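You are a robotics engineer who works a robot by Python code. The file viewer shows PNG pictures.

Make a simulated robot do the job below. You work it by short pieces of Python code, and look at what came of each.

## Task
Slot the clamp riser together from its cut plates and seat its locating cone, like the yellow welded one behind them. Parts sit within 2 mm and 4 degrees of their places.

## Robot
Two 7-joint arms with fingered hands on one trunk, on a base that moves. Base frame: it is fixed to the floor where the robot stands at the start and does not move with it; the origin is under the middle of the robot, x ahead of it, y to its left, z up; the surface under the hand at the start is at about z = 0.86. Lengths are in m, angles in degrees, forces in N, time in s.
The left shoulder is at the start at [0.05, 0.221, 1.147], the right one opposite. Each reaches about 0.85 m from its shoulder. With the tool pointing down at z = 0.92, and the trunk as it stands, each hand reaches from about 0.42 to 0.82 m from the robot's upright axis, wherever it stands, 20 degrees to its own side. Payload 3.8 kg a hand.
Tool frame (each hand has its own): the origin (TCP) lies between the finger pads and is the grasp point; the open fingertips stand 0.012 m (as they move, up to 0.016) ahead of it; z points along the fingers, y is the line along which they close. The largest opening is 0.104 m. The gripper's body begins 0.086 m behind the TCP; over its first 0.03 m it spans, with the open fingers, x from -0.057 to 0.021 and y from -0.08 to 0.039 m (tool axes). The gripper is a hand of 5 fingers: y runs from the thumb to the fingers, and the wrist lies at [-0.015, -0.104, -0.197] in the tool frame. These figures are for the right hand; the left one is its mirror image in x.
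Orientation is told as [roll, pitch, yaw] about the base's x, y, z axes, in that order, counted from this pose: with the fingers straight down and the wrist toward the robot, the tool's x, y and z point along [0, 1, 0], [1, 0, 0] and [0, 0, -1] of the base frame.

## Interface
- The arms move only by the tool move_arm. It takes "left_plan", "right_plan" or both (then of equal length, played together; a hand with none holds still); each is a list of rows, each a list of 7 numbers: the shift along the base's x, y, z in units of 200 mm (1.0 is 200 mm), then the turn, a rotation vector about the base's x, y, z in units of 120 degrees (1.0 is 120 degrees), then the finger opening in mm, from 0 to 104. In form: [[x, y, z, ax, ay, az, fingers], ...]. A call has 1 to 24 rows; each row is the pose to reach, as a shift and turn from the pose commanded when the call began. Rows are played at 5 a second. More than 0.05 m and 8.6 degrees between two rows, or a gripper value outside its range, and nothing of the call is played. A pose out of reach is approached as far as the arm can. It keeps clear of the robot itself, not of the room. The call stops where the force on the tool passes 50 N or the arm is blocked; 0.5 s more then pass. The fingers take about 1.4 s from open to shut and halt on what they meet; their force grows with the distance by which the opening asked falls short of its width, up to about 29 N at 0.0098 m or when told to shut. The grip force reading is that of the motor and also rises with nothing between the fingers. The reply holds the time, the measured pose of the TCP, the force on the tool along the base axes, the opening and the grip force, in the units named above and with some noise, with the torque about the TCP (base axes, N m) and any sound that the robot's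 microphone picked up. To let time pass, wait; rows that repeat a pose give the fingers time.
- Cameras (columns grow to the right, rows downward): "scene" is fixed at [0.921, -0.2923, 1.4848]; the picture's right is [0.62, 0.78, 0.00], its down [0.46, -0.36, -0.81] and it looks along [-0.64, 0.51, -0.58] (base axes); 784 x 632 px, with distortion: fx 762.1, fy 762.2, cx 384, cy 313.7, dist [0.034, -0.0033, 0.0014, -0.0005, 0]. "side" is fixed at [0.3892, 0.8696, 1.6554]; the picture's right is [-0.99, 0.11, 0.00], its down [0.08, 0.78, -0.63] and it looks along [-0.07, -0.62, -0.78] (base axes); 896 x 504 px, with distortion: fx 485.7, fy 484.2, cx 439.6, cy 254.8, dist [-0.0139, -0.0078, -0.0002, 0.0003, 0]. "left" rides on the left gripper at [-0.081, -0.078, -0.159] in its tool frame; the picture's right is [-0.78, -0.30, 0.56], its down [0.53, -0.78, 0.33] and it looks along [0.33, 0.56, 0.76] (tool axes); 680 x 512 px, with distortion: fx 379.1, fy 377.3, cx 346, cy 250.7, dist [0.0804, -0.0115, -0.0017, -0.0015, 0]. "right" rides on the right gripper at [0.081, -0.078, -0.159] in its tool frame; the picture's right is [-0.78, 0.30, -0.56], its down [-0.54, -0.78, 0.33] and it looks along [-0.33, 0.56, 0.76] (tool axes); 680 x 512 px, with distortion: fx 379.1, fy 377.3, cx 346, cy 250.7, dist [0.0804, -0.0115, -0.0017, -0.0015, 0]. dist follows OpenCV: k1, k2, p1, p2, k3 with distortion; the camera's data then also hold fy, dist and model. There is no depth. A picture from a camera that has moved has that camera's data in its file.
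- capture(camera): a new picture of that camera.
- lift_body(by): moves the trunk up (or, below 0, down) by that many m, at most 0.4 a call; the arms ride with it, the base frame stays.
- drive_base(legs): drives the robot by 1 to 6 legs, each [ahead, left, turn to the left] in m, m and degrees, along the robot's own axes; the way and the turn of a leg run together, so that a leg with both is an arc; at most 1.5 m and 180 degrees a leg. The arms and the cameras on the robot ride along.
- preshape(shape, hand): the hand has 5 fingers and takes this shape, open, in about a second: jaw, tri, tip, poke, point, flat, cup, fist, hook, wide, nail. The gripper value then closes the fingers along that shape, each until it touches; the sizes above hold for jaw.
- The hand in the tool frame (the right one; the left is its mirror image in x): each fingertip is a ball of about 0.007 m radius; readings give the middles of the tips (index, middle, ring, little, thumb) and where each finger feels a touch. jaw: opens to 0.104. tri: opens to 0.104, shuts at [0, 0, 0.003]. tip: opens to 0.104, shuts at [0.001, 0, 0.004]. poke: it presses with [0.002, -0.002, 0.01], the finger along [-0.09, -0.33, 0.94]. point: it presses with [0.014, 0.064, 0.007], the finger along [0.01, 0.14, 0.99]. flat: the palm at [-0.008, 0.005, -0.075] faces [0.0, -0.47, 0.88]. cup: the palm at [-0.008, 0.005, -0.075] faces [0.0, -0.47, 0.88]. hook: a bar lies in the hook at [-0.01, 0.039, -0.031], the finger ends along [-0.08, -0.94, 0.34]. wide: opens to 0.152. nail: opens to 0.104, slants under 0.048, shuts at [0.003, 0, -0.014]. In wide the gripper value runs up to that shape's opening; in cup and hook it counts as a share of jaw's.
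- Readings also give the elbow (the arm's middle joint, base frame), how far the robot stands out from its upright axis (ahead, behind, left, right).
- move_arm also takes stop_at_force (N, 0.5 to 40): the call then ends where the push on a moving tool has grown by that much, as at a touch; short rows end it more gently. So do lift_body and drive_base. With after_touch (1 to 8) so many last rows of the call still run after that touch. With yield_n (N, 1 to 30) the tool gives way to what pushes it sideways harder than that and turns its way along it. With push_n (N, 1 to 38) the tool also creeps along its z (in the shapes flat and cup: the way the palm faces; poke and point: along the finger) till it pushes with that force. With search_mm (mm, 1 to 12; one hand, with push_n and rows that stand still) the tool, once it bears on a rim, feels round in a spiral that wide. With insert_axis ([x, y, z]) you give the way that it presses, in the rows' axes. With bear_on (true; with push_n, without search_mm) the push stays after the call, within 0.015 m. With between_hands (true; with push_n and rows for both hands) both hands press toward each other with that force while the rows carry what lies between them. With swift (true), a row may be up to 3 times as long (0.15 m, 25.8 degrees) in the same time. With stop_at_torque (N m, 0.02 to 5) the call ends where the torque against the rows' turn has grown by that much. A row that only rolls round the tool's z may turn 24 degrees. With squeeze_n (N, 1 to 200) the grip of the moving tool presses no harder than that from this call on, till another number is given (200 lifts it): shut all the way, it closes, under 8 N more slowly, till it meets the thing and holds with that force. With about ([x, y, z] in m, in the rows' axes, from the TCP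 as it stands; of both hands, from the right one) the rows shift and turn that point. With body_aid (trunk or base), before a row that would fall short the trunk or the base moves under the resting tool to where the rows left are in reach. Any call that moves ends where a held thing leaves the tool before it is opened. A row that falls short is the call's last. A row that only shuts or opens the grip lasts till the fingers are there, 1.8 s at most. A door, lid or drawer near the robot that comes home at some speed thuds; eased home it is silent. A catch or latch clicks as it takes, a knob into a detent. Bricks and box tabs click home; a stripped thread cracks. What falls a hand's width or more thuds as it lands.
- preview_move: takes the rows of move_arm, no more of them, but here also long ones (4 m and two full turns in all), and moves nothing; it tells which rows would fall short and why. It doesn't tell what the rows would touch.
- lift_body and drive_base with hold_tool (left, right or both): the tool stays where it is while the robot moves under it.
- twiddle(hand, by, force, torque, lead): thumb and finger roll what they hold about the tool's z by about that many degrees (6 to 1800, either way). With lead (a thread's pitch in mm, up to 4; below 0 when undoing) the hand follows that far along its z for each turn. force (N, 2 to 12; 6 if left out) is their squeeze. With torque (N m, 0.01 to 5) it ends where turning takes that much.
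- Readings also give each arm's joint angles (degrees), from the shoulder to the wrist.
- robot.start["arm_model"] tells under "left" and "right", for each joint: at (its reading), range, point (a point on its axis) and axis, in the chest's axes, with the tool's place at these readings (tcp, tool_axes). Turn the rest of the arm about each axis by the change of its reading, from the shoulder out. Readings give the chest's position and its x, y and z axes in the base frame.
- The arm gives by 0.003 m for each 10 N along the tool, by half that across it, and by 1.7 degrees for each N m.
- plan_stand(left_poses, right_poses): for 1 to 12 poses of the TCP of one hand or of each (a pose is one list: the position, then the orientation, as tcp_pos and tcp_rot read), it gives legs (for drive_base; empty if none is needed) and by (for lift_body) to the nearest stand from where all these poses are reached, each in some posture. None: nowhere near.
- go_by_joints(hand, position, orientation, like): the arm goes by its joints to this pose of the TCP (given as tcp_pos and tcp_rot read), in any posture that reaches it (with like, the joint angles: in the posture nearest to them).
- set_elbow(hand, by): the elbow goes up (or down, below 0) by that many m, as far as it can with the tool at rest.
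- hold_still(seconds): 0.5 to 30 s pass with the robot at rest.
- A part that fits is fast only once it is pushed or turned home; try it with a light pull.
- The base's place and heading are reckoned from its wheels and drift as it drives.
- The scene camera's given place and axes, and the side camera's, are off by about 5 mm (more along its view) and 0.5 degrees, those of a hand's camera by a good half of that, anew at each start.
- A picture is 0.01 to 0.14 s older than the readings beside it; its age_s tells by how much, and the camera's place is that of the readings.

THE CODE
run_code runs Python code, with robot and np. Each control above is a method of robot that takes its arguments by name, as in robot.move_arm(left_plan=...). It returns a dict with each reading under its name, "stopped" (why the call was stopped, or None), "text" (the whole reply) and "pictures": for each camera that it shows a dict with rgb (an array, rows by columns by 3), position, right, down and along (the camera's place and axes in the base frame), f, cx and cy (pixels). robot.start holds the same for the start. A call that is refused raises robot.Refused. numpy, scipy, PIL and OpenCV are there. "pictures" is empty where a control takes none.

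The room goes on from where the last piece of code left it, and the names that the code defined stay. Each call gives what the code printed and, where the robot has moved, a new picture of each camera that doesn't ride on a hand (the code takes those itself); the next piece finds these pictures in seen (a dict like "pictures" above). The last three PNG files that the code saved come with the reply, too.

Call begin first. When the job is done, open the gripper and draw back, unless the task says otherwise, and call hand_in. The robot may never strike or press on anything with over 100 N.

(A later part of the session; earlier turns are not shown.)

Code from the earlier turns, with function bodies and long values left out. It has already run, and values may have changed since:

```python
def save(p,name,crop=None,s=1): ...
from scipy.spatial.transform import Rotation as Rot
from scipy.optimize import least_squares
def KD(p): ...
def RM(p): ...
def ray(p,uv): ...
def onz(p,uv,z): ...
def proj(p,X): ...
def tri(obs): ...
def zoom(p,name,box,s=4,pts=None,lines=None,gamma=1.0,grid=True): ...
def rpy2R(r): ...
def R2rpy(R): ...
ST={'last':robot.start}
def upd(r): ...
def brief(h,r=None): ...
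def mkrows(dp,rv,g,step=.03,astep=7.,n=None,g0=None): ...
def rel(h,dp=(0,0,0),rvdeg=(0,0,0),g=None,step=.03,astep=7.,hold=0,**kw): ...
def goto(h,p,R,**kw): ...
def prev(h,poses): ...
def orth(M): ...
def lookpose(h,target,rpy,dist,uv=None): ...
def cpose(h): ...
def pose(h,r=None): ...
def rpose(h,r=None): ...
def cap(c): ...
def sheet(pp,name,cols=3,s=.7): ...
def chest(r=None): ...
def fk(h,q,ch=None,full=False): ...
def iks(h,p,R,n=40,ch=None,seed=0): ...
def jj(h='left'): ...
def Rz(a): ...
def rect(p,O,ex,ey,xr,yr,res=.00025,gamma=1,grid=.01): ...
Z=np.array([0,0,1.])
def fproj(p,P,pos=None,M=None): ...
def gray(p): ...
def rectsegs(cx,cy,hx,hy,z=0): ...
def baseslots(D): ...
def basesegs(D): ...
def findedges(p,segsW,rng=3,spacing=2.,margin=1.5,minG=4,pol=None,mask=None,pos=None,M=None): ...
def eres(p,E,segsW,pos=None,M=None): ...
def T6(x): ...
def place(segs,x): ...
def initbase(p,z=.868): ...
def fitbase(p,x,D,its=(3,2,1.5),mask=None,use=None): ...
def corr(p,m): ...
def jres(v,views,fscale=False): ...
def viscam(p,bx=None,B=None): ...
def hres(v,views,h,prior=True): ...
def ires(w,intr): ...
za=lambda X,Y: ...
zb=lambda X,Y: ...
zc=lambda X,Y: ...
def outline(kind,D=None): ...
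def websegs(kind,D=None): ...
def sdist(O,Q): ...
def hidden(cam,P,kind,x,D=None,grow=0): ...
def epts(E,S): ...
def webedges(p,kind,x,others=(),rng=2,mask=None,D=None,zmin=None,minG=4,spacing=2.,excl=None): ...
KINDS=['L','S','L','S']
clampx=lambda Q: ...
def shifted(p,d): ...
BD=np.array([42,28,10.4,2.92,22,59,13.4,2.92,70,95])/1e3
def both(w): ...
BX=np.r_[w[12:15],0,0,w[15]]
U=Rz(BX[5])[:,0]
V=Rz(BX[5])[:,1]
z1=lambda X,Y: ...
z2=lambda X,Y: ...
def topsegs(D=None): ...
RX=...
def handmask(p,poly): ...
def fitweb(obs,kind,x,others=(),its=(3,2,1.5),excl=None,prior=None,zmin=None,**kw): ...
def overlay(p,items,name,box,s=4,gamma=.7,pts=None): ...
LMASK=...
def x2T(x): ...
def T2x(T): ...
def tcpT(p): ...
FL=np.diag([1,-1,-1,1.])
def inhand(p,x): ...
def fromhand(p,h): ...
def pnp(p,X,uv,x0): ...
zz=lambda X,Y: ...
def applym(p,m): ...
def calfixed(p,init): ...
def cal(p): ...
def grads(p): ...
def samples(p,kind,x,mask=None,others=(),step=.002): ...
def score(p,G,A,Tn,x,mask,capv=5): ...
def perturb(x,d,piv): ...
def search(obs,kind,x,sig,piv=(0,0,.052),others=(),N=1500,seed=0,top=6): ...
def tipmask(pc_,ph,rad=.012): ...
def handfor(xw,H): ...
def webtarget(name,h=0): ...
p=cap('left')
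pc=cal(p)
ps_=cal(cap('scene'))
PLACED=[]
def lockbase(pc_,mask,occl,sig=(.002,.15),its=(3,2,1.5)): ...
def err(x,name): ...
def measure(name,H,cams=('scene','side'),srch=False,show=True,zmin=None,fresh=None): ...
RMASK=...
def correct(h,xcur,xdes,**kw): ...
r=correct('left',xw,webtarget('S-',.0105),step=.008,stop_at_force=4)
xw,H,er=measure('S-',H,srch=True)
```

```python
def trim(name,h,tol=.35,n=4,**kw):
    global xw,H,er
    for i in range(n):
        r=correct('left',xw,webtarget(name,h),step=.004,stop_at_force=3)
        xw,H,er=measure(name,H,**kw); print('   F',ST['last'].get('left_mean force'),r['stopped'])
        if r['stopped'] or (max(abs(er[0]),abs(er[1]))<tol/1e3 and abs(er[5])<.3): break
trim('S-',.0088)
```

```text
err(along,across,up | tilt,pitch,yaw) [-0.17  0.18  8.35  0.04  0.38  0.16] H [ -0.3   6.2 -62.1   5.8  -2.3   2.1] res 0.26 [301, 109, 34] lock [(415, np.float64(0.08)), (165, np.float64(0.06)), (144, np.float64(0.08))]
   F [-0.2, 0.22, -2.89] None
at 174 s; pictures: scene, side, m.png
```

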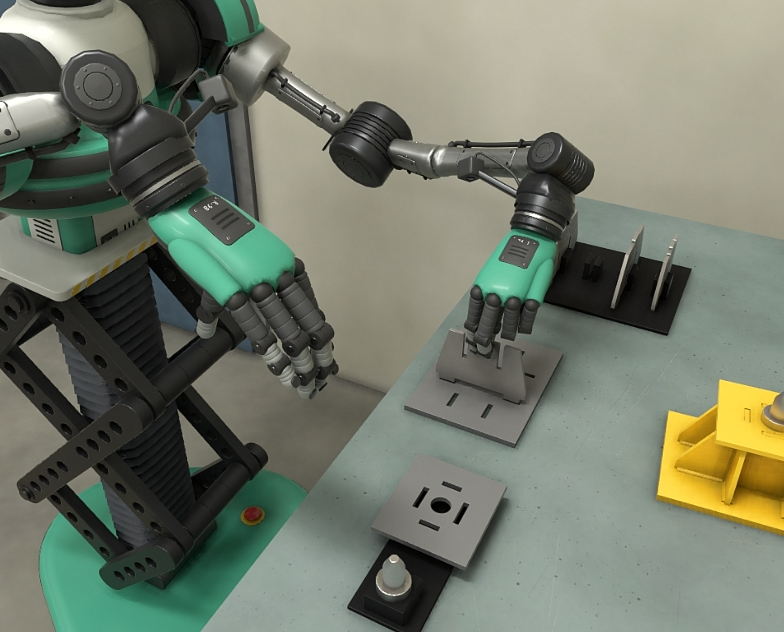

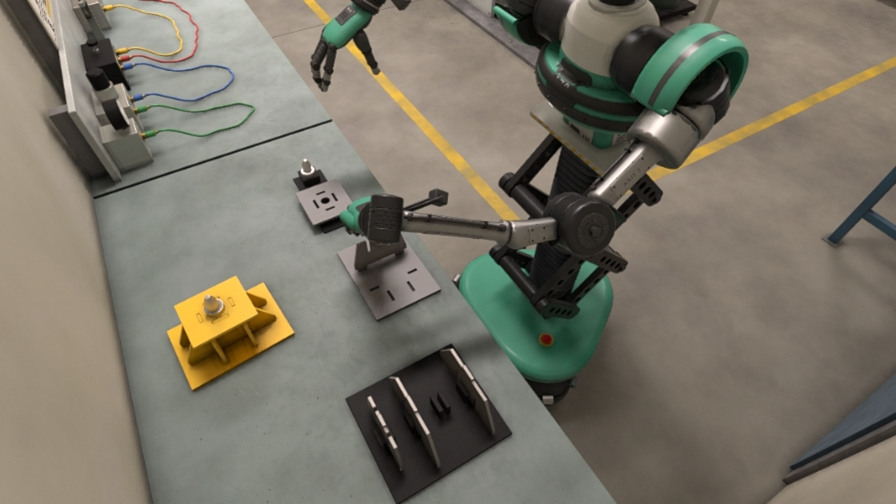

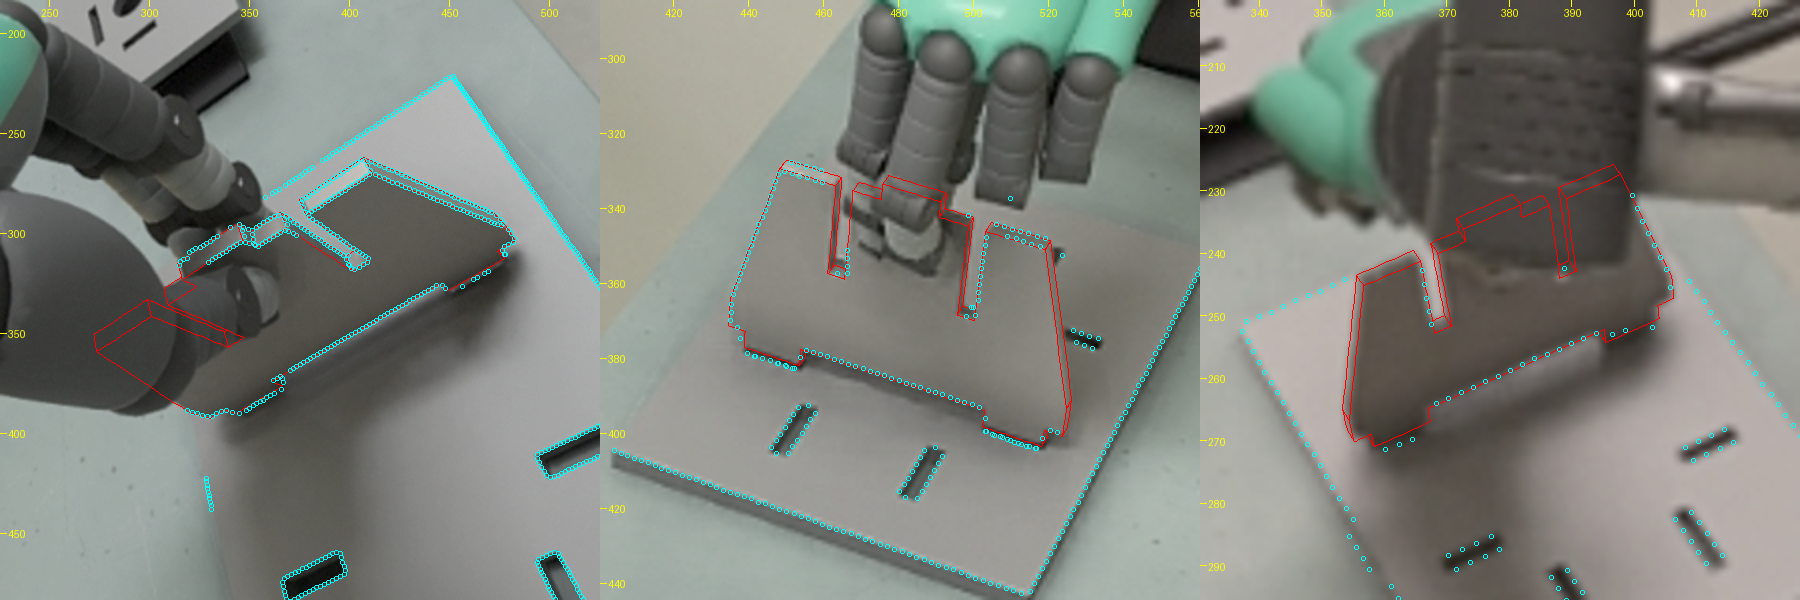

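```python
r=rel('left',[0,0,-.0045],step=.001,stop_at_force=4); brief('left')
xw,H,er=measure('S-',H); print(ST['last'].get('left_mean force'))
```

```text
left t 175.8 pos [0.4362, 0.2471, 0.9331] rot [-2.2, -6.0, -67.6] F [0.4, 0.7, -3.7] T [0.03, -0.01, -0.01] gap 0.0 gf 29.0 stop None
err(along,across,up | tilt,pitch,yaw) [-0.34  0.19  3.34  0.08 -0.39  0.17] H [  0.4   6.3 -61.8   5.8  -3.1   2.1] res 0.26 [279, 92, 27] lock [(402, np.float64(0.07)), (166, np.float64(0.07)), (149, np.float64(0.09))]
[0.28, -0.62, -2.73]
at 176 s; pictures: scene, side, m.png
```

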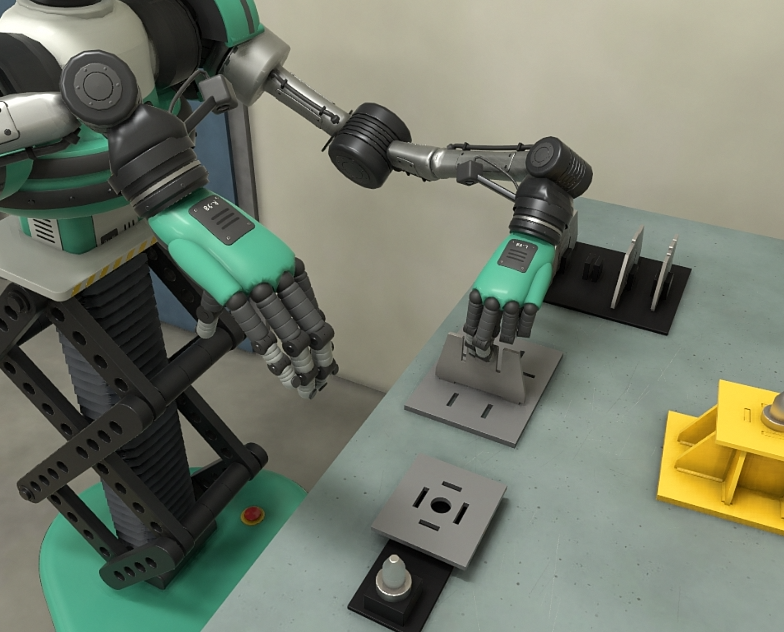

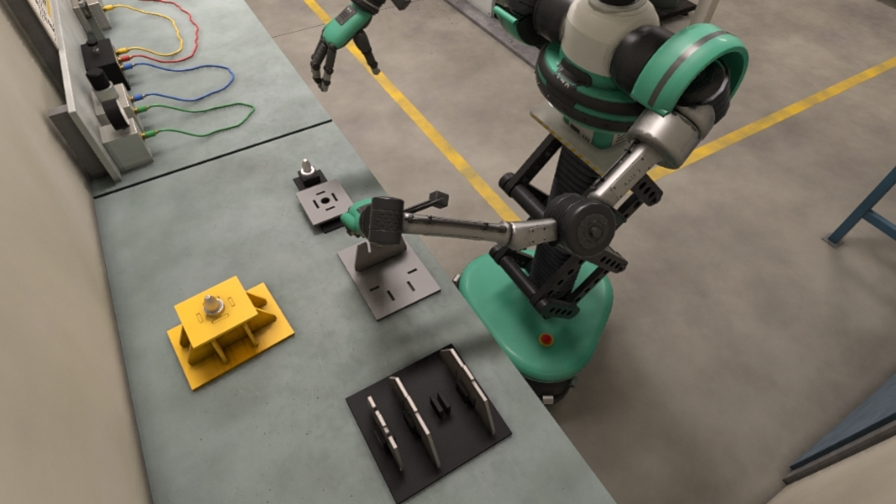

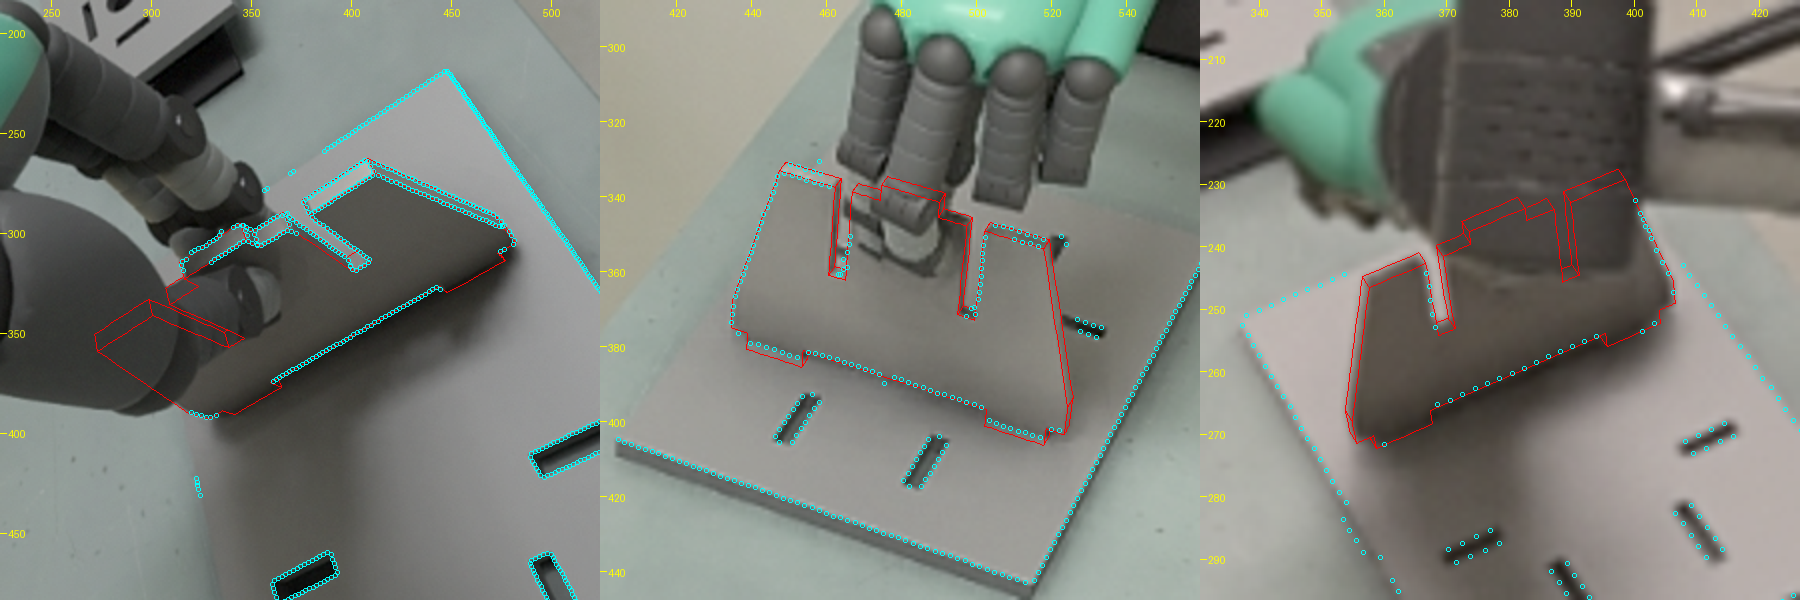

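```python
r=rel('left',[0,0,-.006],step=.001,stop_at_force=6); brief('left')
xw,H,er=measure('S-',H); print(ST['last'].get('left_mean force'))
```

```text
left t 177.9 pos [0.4363, 0.2475, 0.9304] rot [-2.2, -6.1, -67.6] F [0.9, -0.4, 3.1] T [0.0, -0.03, 0.05] gap 0.0 gf 28.6 stop None
err(along,across,up | tilt,pitch,yaw) [-0.07 -0.31  0.33 -0.85 -0.12  0.17] H [  0.4   5.2 -61.9   5.   -2.7   2.1] res 0.23 [219, 62, 13] lock [(420, np.float64(0.08)), (172, np.float64(0.07)), (152, np.float64(0.09))]
[1.31, -0.37, 2.61]
at 178 s; pictures: scene, side, m.png
```

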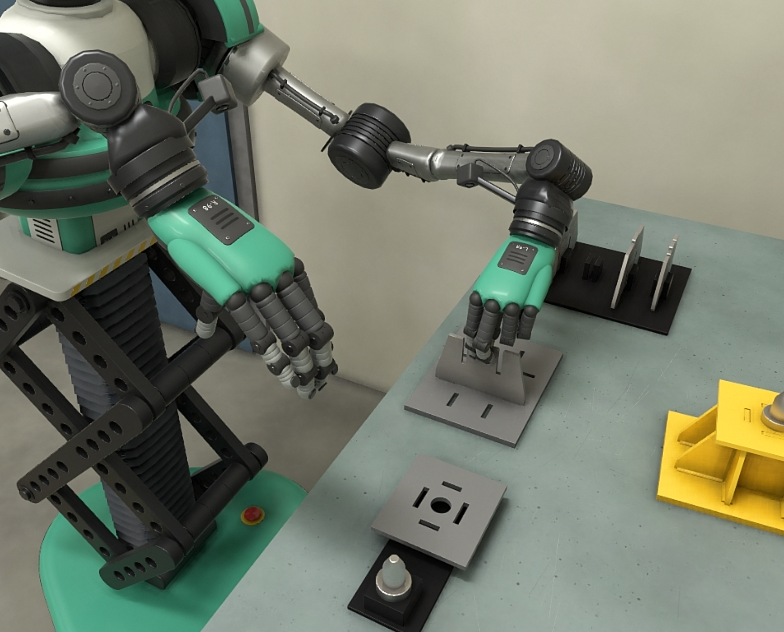

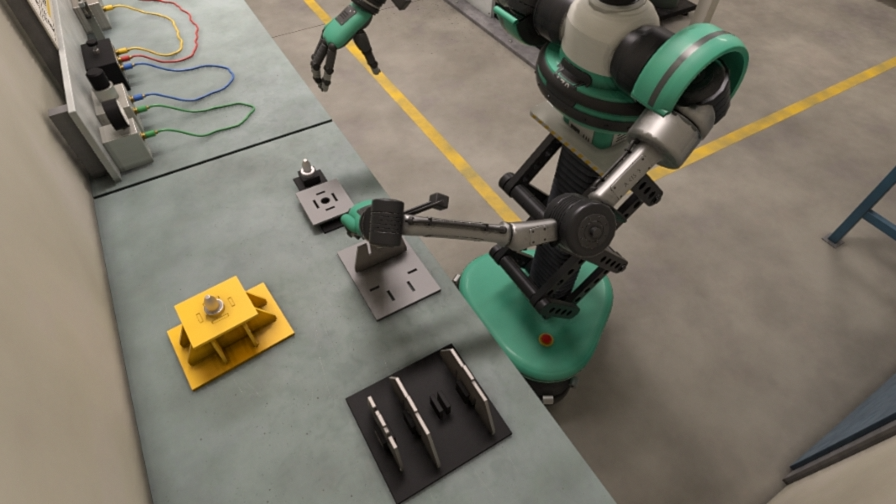

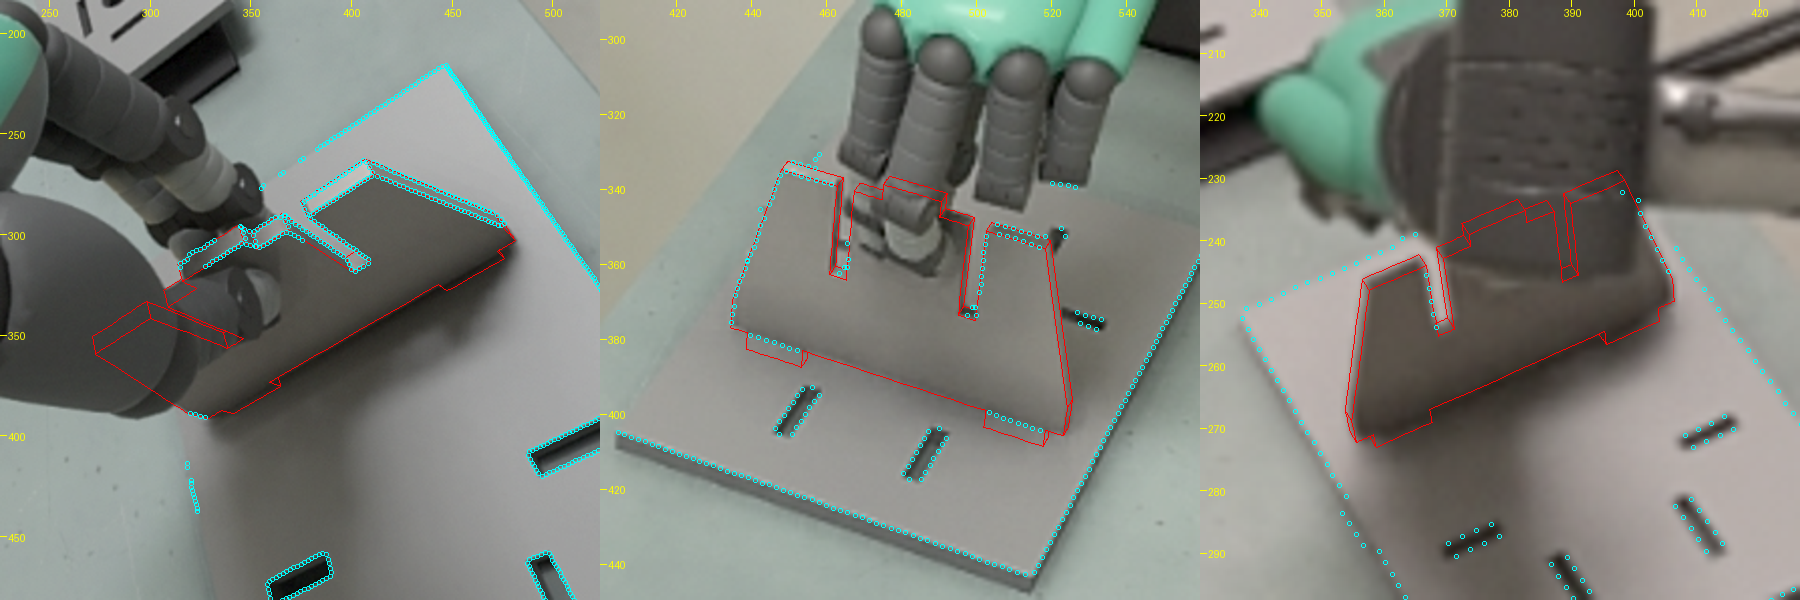

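```python
r=rel('left',[0,0,.001],step=.001)
r=rel('left',g=24,hold=2); brief('left')
r=rel('left',[0,0,.05],step=.01); brief('left')
def checkplaced(names,h='left',cams=('scene','side'),maskpoly=None,show=True):
    global PLACED
    p=cap(h); occl=list(PLACED); m=handmask(p,maskpoly or (OPENMASK if h=='left' else RMASK)); obs=[(lockbase(cal(p),m,occl),m)]
    for c in cams:
        pp=cal(cap(c)); mm=tipmask(pp,p,.010); obs.append((lockbase(pp,mm,occl,sig=(.0005,.03),its=(1.5,)),mm))
    allE=[[] for o in obs]
    for i,n in enumerate(names):
        x,EE,e=fitweb(obs,n[0],PLACED[i][1],others=[o for j,o in enumerate(PLACED) if j!=i],its=(3,2,1.5),zmin=BX[2]+.001,prior=[.001,.001,.001,3,1,1]); PLACED[i]=(n[0],x)
        print(n,np.round(err(x,n)*[1e3,1e3,1e3,1,1,1],2),round(e,2),[len(E) for E in EE])
        for a,E in zip(allE,EE): a.append(E[:,2:4])
    print('lock',[(np.round(o[0]['lock'][0]*[1e3,1e3,1e3,1,1,1],2),o[0]['lock'][1]) for o in obs])
    if show:
        ims=[]
        for (q,mm),E in zip(obs,allE):
            c=fproj(q,BX[:3]+Z*.03)[0]; hw=int(.115*q['f']/np.linalg.norm(q['position']-BX[:3]))
            ims.append(zoom(q,None,(int(c[0])-hw,int(c[1])-hw,int(c[0])+hw,int(c[1])+hw),300/hw,pts=np.concatenate(E),gamma=.8).resize((600,600)))
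        sheet(ims,'m.png',cols=len(ims),s=1)
    ST['obs']=obs
OPENMASK=[(0,170),(240,175),(330,220),(355,255),(365,290),(330,315),(300,310),(330,340),(378,335),(382,375),(330,402),(300,420),(200,420),(200,511),(0,511)]
PLACED=[('S',webtarget('S-'))]
checkplaced(['S-'])
```

```text
left t 181.3 pos [0.4362, 0.2476, 0.9301] rot [-2.2, -6.0, -67.6] F [-0.4, -0.4, 0.2] T [0.0, 0.01, 0.04] gap 0.0242 gf 0.0 stop None
left t 182.7 pos [0.4365, 0.2474, 0.9799] rot [-2.2, -6.0, -67.6] F [0.1, 0.2, 0.0] T [0.0, 0.01, 0.01] gap 0.0242 gf 0.1 stop None
S- [ 0.28 -0.57  0.23 -0.21 -0.07  0.43] 0.2 [171, 83, 18]
lock [(array([-1.13, -0.76,  0.53, -0.02,  0.29, -0.05]), 378), (array([-0.05, -0.27,  0.01,  0.01,  0.01,  0.21]), 152), (array([ 0.01, -0.21, -1.39,  0.01,  0.  , -0.  ]), 153)]
at 183 s; pictures: scene, side, m.png
```

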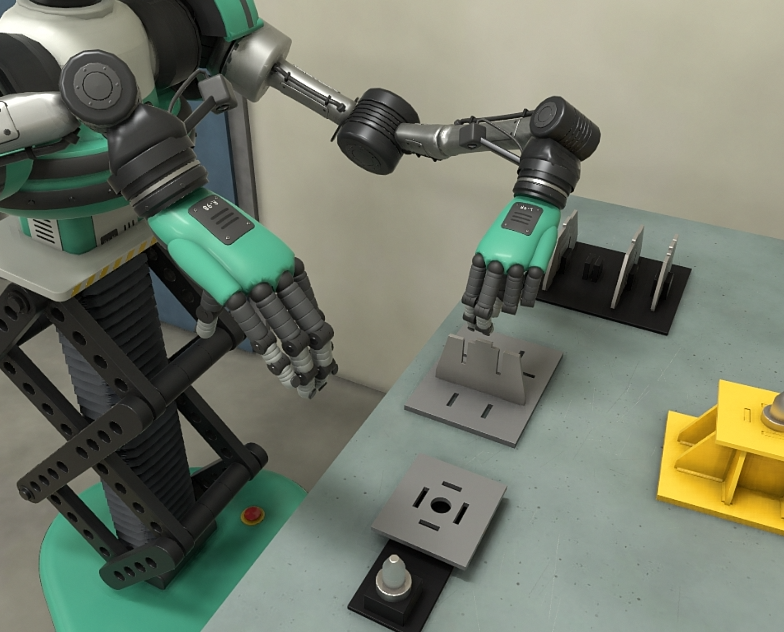

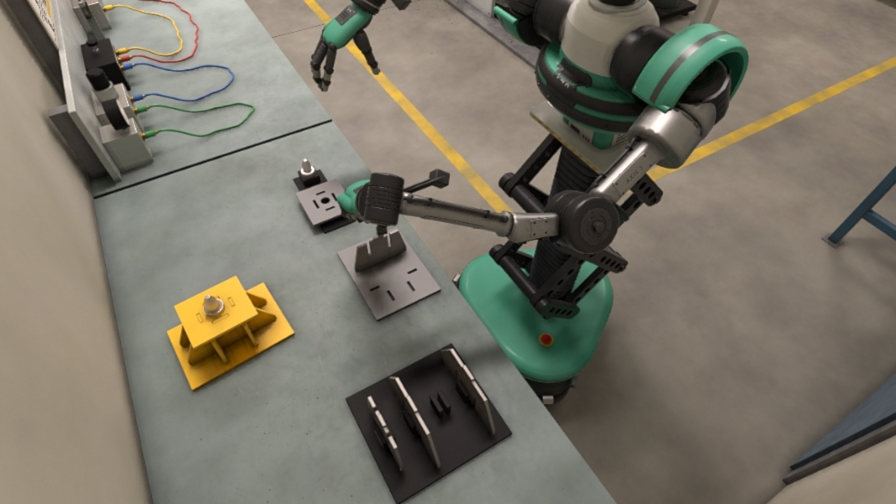

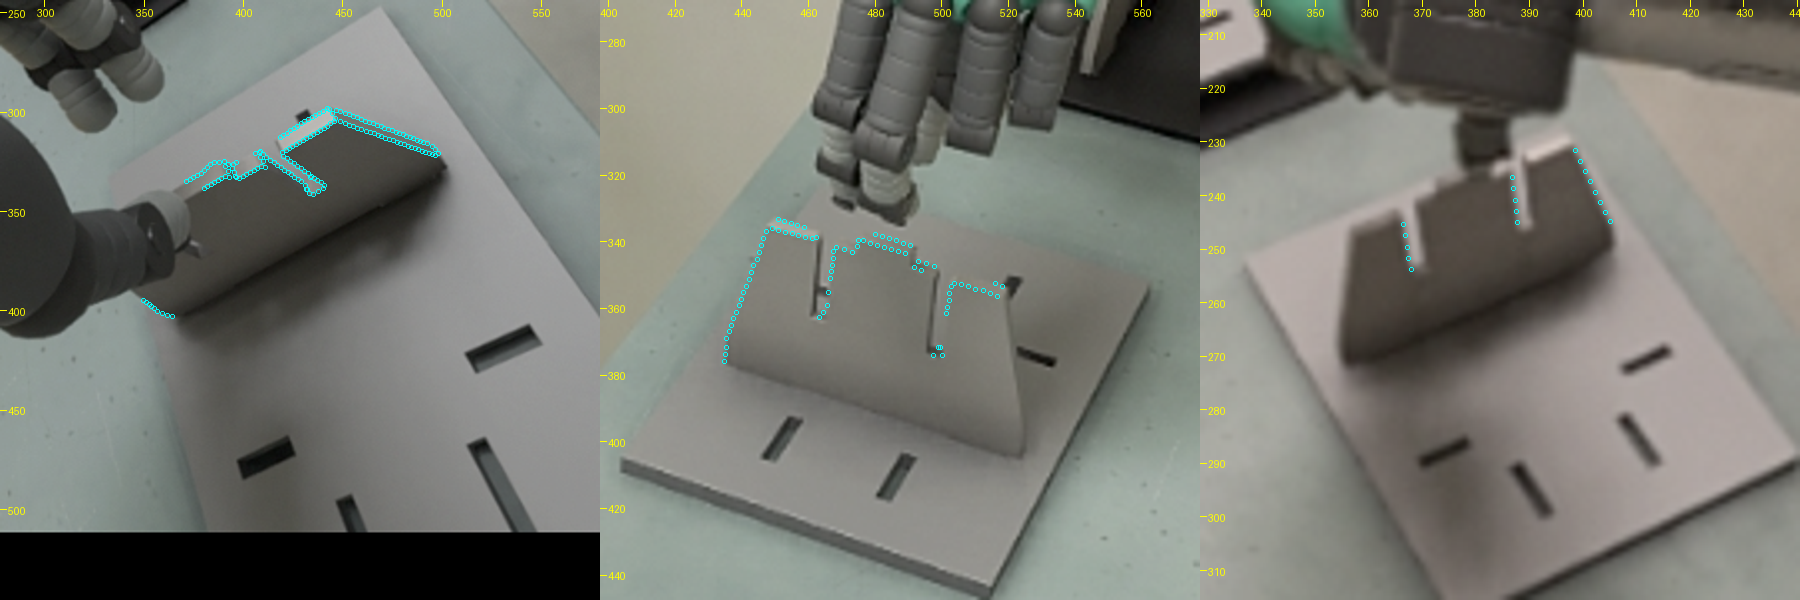

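```python
def approach(k,Hn):
    P_,R_=handfor(RX[k],Hn)
    r=goto('left',P_+Z*.05,R_,g=26); jj()
    p=cap('left'); m=handmask(p,OPENMASK); q=cal(p)
    x,EE,e=fitweb([(q,m)],KINDS[k],RX[k],others=[(KINDS[o],RX[o]) for o in INRACK if o!=k],excl=clampx,prior=[.001,.001,.0007,.3,.2,.3]); print('rack fit',(x[:3]-RX[k][:3])@np.c_[U,V,Z]*1e3,x[3:]-RX[k][3:],e)
    r=goto('left',P_,R_,step=.01,stop_at_force=5); brief('left')
    p=cap('left'); print('at grip',(p['tcp'][0]-P_)@np.c_[U,V,Z]*1e3)
    return p
INRACK=[0,2,3]
r=rel('left',[0,0,.04])
r=goto('left',[.43,.45,1.03],[0,0,10]); jj()
HN=np.array([0,.0048,-.052,5.5,0,0])
p=approach(3,HN)
overlay(cal(p),[('S',RX[3])],'a.png',(220,180,520,420),4)
```

```text
[61.4, 29.5, -28.5, 81.3, 43.1, -84.4, 7.3] [0.0346, 0.4172, 1.0736] [-0.0646, -0.0162, 1.1981] None
[64.9, 31.1, -26.0, 55.4, 40.0, -64.9, 0.5] [0.0352, 0.4284, 1.0871] [-0.0647, -0.0163, 1.1988] None
rack fit [ 0.2171 -1.1481  0.4187] [-0.1442 -0.0147  0.0235] 0.13184086352538135
left t 191.7 pos [0.4377, 0.6072, 0.9252] rot [-0.1, -5.9, 24.0] F [-0.4, 0.8, 0.1] T [0.02, 0.0, 0.0] gap 0.0261 gf 0.1 stop None
at grip [-0.0196  0.2163 -1.6737]
at 192 s; pictures: scene, side, a.png
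```

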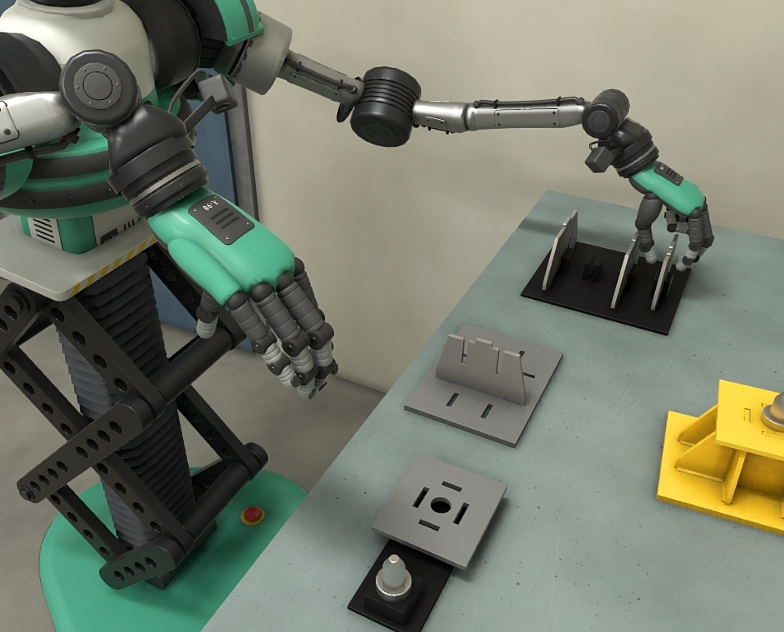

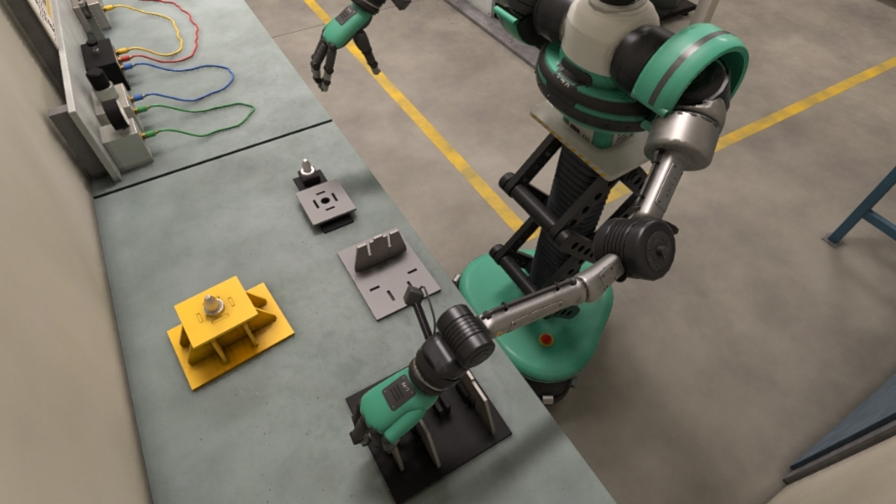

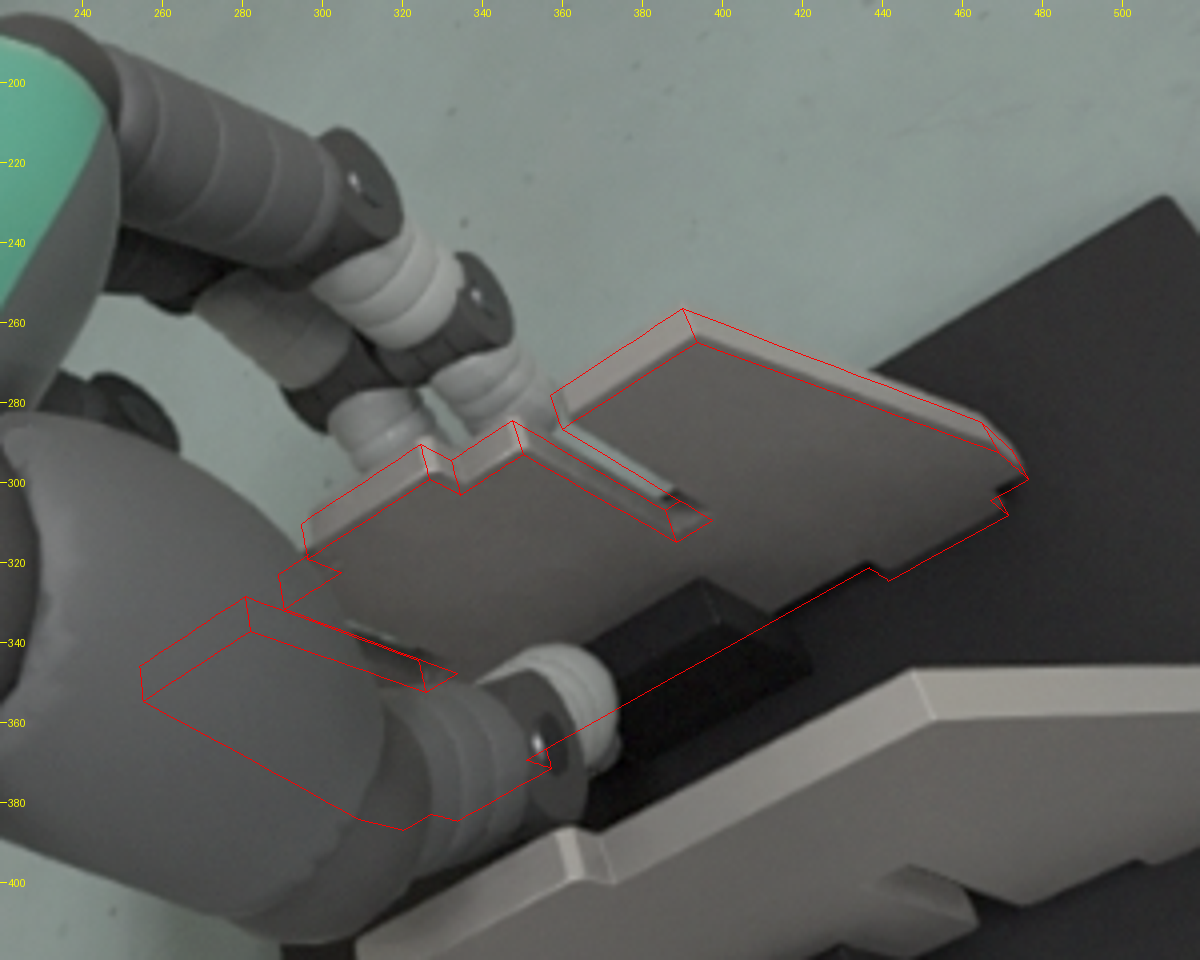

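```python
def hmeas(kind,H,sig=(.001,.001,.002,2,1.5,1.5),scene=True,excl=None):
    p=cap('left'); pc=cal(p); m=handmask(p,LMASK); obs=[(pc,m)]
    if scene:
        ps_=cal(cap('scene')); obs.append((ps_,tipmask(ps_,p,.010)))
    x,sc=search(obs,kind,fromhand(p,H),sig,N=800,top=4)
    x,EE,e=fitweb(obs,kind,x,its=(1.5,1.5),excl=excl); Hn=inhand(p,x); print('t',p['rd']['t'],'H',np.round(Hn*[1e3,1e3,1e3,1,1,1],1),round(e,2),sc,'F',p['rd'].get('left_mean force'),np.round(p['tips'][[0,1,4]]*1e3,1).tolist())
    overlay(pc,[(kind,x)],'h.png',(220,180,540,440),3,pts=EE[0][:,2:4]); return Hn
r=rel('left',g=0,hold=2); brief('left'); print(r.get('left_touch'))
H=hmeas('S',HN+[0,0,.0015,0,0,0],excl=clampx)
r=rel('left',[0,0,.028],step=.006); brief('left')
H=hmeas('S',H)
if not r['stopped']:
    r=rel('left',[0,0,.08],step=.015); brief('left')
    H=hmeas('S',H)
```

```text
left t 194.8 pos [0.4377, 0.606, 0.9236] rot [-0.1, -5.9, 24.1] F [1.2, 0.4, -0.2] T [-0.05, -0.06, 0.02] gap 0.0007 gf 29.1 stop None
[[-0.0077, 0.0015, 0.0036], [0.0102, 0.0021, 0.0027], None, None, [0.0002, -0.0034, 0.0013]]
t 195.3 H [  0.1   3.3 -49.9   3.3  -0.1   0.3] 0.16 [1799, 1782, 1777, 1734] F [2.08, -0.05, -0.25] [[-8.1, 6.2, 4.1], [9.3, 5.9, 2.3], [-0.2, -8.5, 2.3]]
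left t 196.8 pos [0.4371, 0.6073, 0.9536] rot [-0.1, -5.9, 24.1] F [-0.4, -0.1, -3.4] T [0.02, 0.0, 0.03] gap 0.0004 gf 28.9 stop None
t 197.3 H [  1.7   3.8 -51.    4.3  -1.3  -0.4] 0.13 [1883, 1879, 1877, 1875] F [-0.09, -0.28, -3.35] [[-8.1, 6.2, 4.1], [9.3, 5.9, 2.3], [0.5, -8.2, 1.9]]
left t 198.8 pos [0.4377, 0.6077, 1.0336] rot [-0.2, -5.9, 24.1] F [0.5, 0.3, -2.8] T [0.01, 0.03, 0.01] gap 0.0004 gf 28.8 stop None
t 199.3 H [  1.8   3.8 -50.6   4.3  -1.6  -0.6] 0.15 [1762, 1762, 1752, 1751] F [-0.25, 0.06, -2.4] [[-8.1, 6.2, 4.1], [9.3, 5.9, 2.3], [0.5, -8.2, 1.9]]
at 199 s; pictures: scene, side, h.png
```

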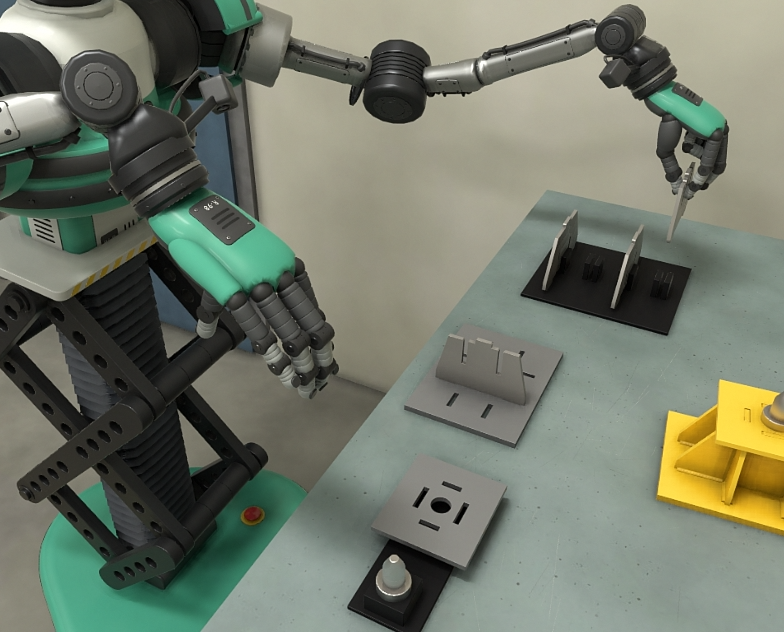

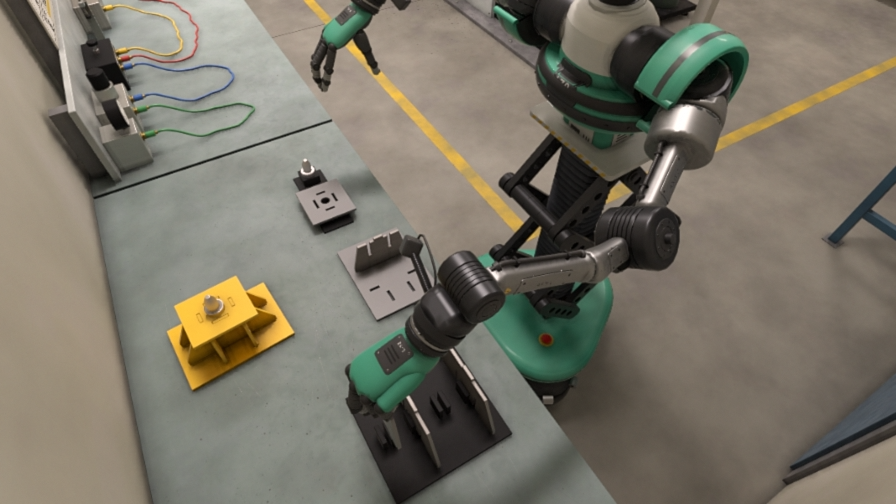

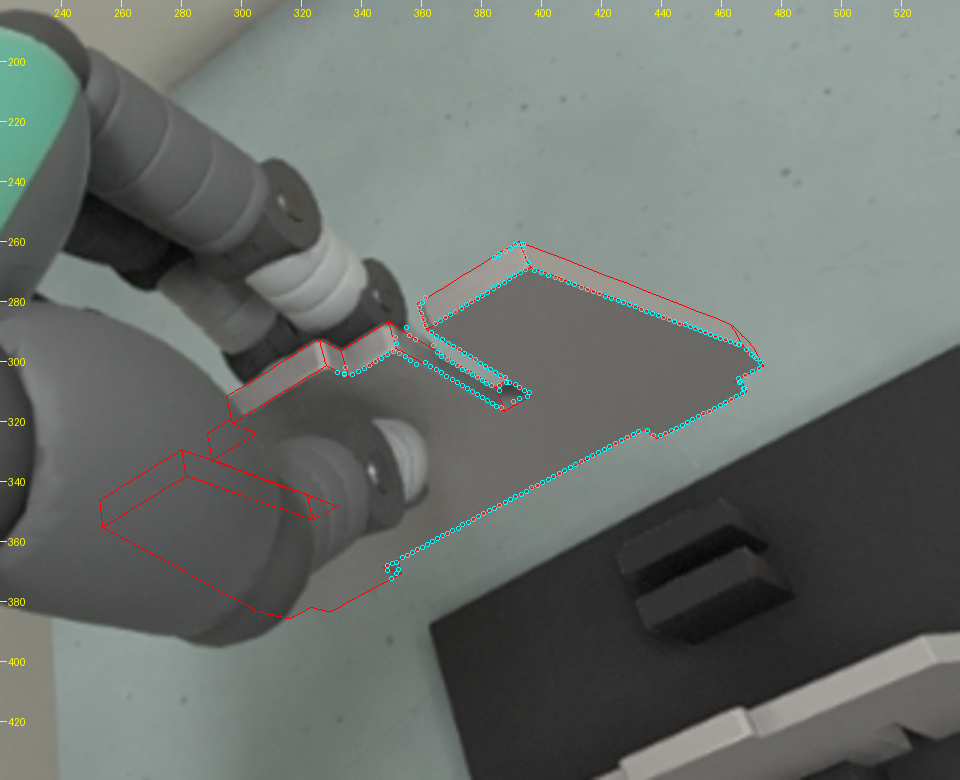

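```python
r=goto('left',[.43,.42,1.035],[0,-4,0],step=.025,astep=5); brief('left')
if not r['stopped']: r=goto('left',*handfor(webtarget('S+',.09),H),step=.02,astep=6); brief('left'); jj()
if not r['stopped']: r=goto('left',*handfor(webtarget('S+',.028),H),step=.012,stop_at_force=4); brief('left'); jj()
xw,H,er=measure('S+',H,srch=True)
```

```text
left t 201.3 pos [0.4307, 0.419, 1.0335] rot [0.2, -4.2, 0.0] F [0.7, -0.5, -3.1] T [0.03, -0.01, 0.0] gap 0.0003 gf 29.0 stop None
left t 203.9 pos [0.4129, 0.2948, 1.0074] rot [-2.3, -4.1, -65.0] F [0.0, -0.3, -2.5] T [0.02, -0.02, -0.02] gap 0.0003 gf 29.6 stop None
[64.9, 19.0, -31.6, 69.0, 79.5, -97.0, -55.1] [0.0812, 0.3828, 1.0716] [-0.0641, -0.0164, 1.1987] None
left t 207.0 pos [0.4112, 0.2969, 0.9462] rot [-1.2, -4.1, -65.0] F [-0.1, 0.1, -3.1] T [-0.03, 0.02, 0.02] gap 0.0004 gf 28.7 stop None
[58.9, 19.6, -32.4, 68.6, 77.4, -91.8, -60.3] [0.0642, 0.3763, 1.0514] [-0.0644, -0.0162, 1.1987] None
err(along,across,up | tilt,pitch,yaw) [ 2.23  0.82 28.56  0.48 -0.43 -1.17] H [  2.3   4.3 -50.4   4.7  -1.5  -1.8] res 0.14 [285, 58, 27] lock [(445, np.float64(0.09)), (151, np.float64(0.07)), (132, np.float64(0.07))]
at 207 s; pictures: scene, side, m.png
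```

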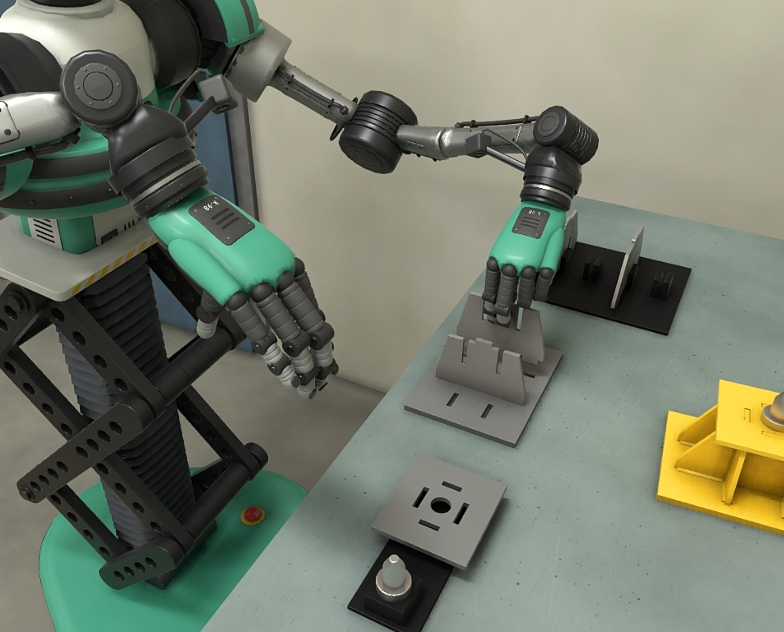

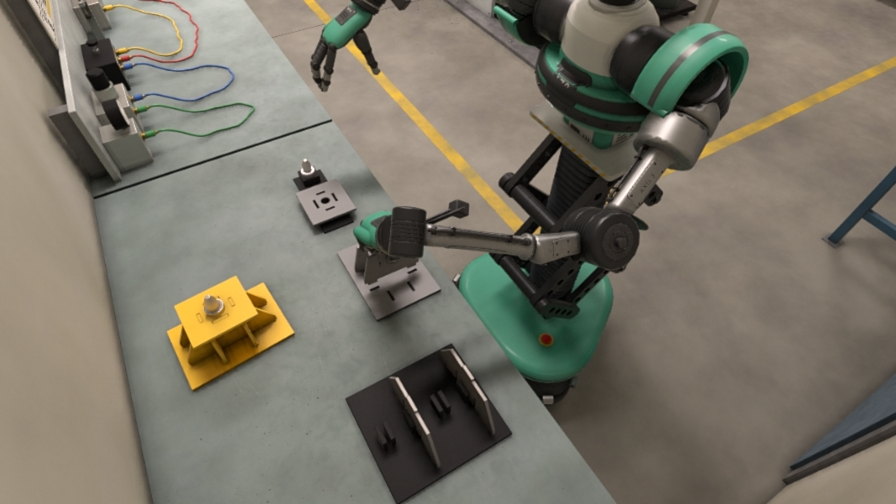

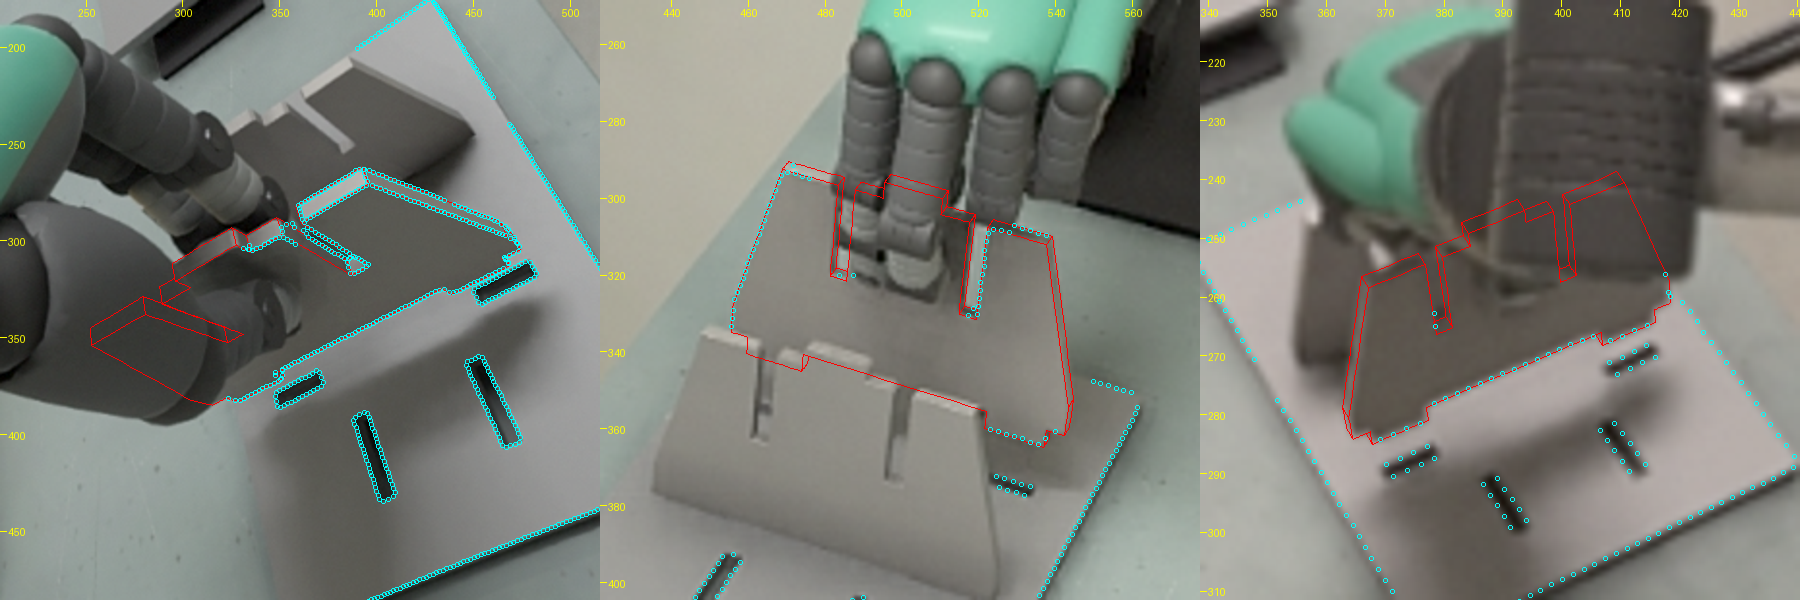

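```python
r=correct('left',xw,webtarget('S+',.0108),step=.008,stop_at_force=4); brief('left')
xw,H,er=measure('S+',H,srch=True)
trim('S+',.0088)
```

```text
left t 208.8 pos [0.4117, 0.2974, 0.9299] rot [-1.5, -4.7, -64.0] F [0.2, 0.5, -2.7] T [-0.06, 0.0, -0.02] gap 0.0004 gf 29.0 stop None
err(along,across,up | tilt,pitch,yaw) [-0.06  0.32 10.09 -0.26 -0.09 -0.21] H [  2.2   4.3 -50.5   4.7  -1.4  -1.8] res 0.18 [254, 45, 27] lock [(394, np.float64(0.11)), (151, np.float64(0.07)), (120, np.float64(0.12))]
err(along,across,up | tilt,pitch,yaw) [-0.57  0.06  9.25  0.18  0.23 -0.27] H [  2.2   4.3 -50.6   4.7  -1.4  -1.9] res 0.16 [248, 50, 27] lock [(394, np.float64(0.1)), (151, np.float64(0.07)), (113, np.float64(0.09))]
   F [-0.03, 0.03, -2.49] None
err(along,across,up | tilt,pitch,yaw) [ 0.22 -0.47  8.71 -0.3  -0.08  0.3 ] H [  2.3   4.2 -50.7   4.7  -1.4  -1.8] res 0.17 [248, 52, 29] lock [(398, np.float64(0.1)), (151, np.float64(0.07)), (121, np.float64(0.11))]
   F [-0.03, 0.04, -2.24] None
err(along,across,up | tilt,pitch,yaw) [-0.52 -0.4   8.35  0.19  0.17  0.02] H [  2.4   4.3 -50.6   4.7  -1.6  -1.6] res 0.19 [250, 50, 24] lock [(397, np.float64(0.11)), (151, np.float64(0.07)), (119, np.float64(0.1))]
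   F [0.08, -0.25, -2.94] None
err(along,across,up | tilt,pitch,yaw) [ 0.95 -0.48  9.06 -0.   -0.4   0.04] H [  2.4   4.3 -50.6   4.7  -1.5  -1.6] res 0.15 [262, 49, 28] lock [(398, np.float64(0.11)), (151, np.float64(0.07)), (120, np.float64(0.1))]
   F [-0.18, 0.03, -2.99] None
at 214 s; pictures: scene, side, m.png
```

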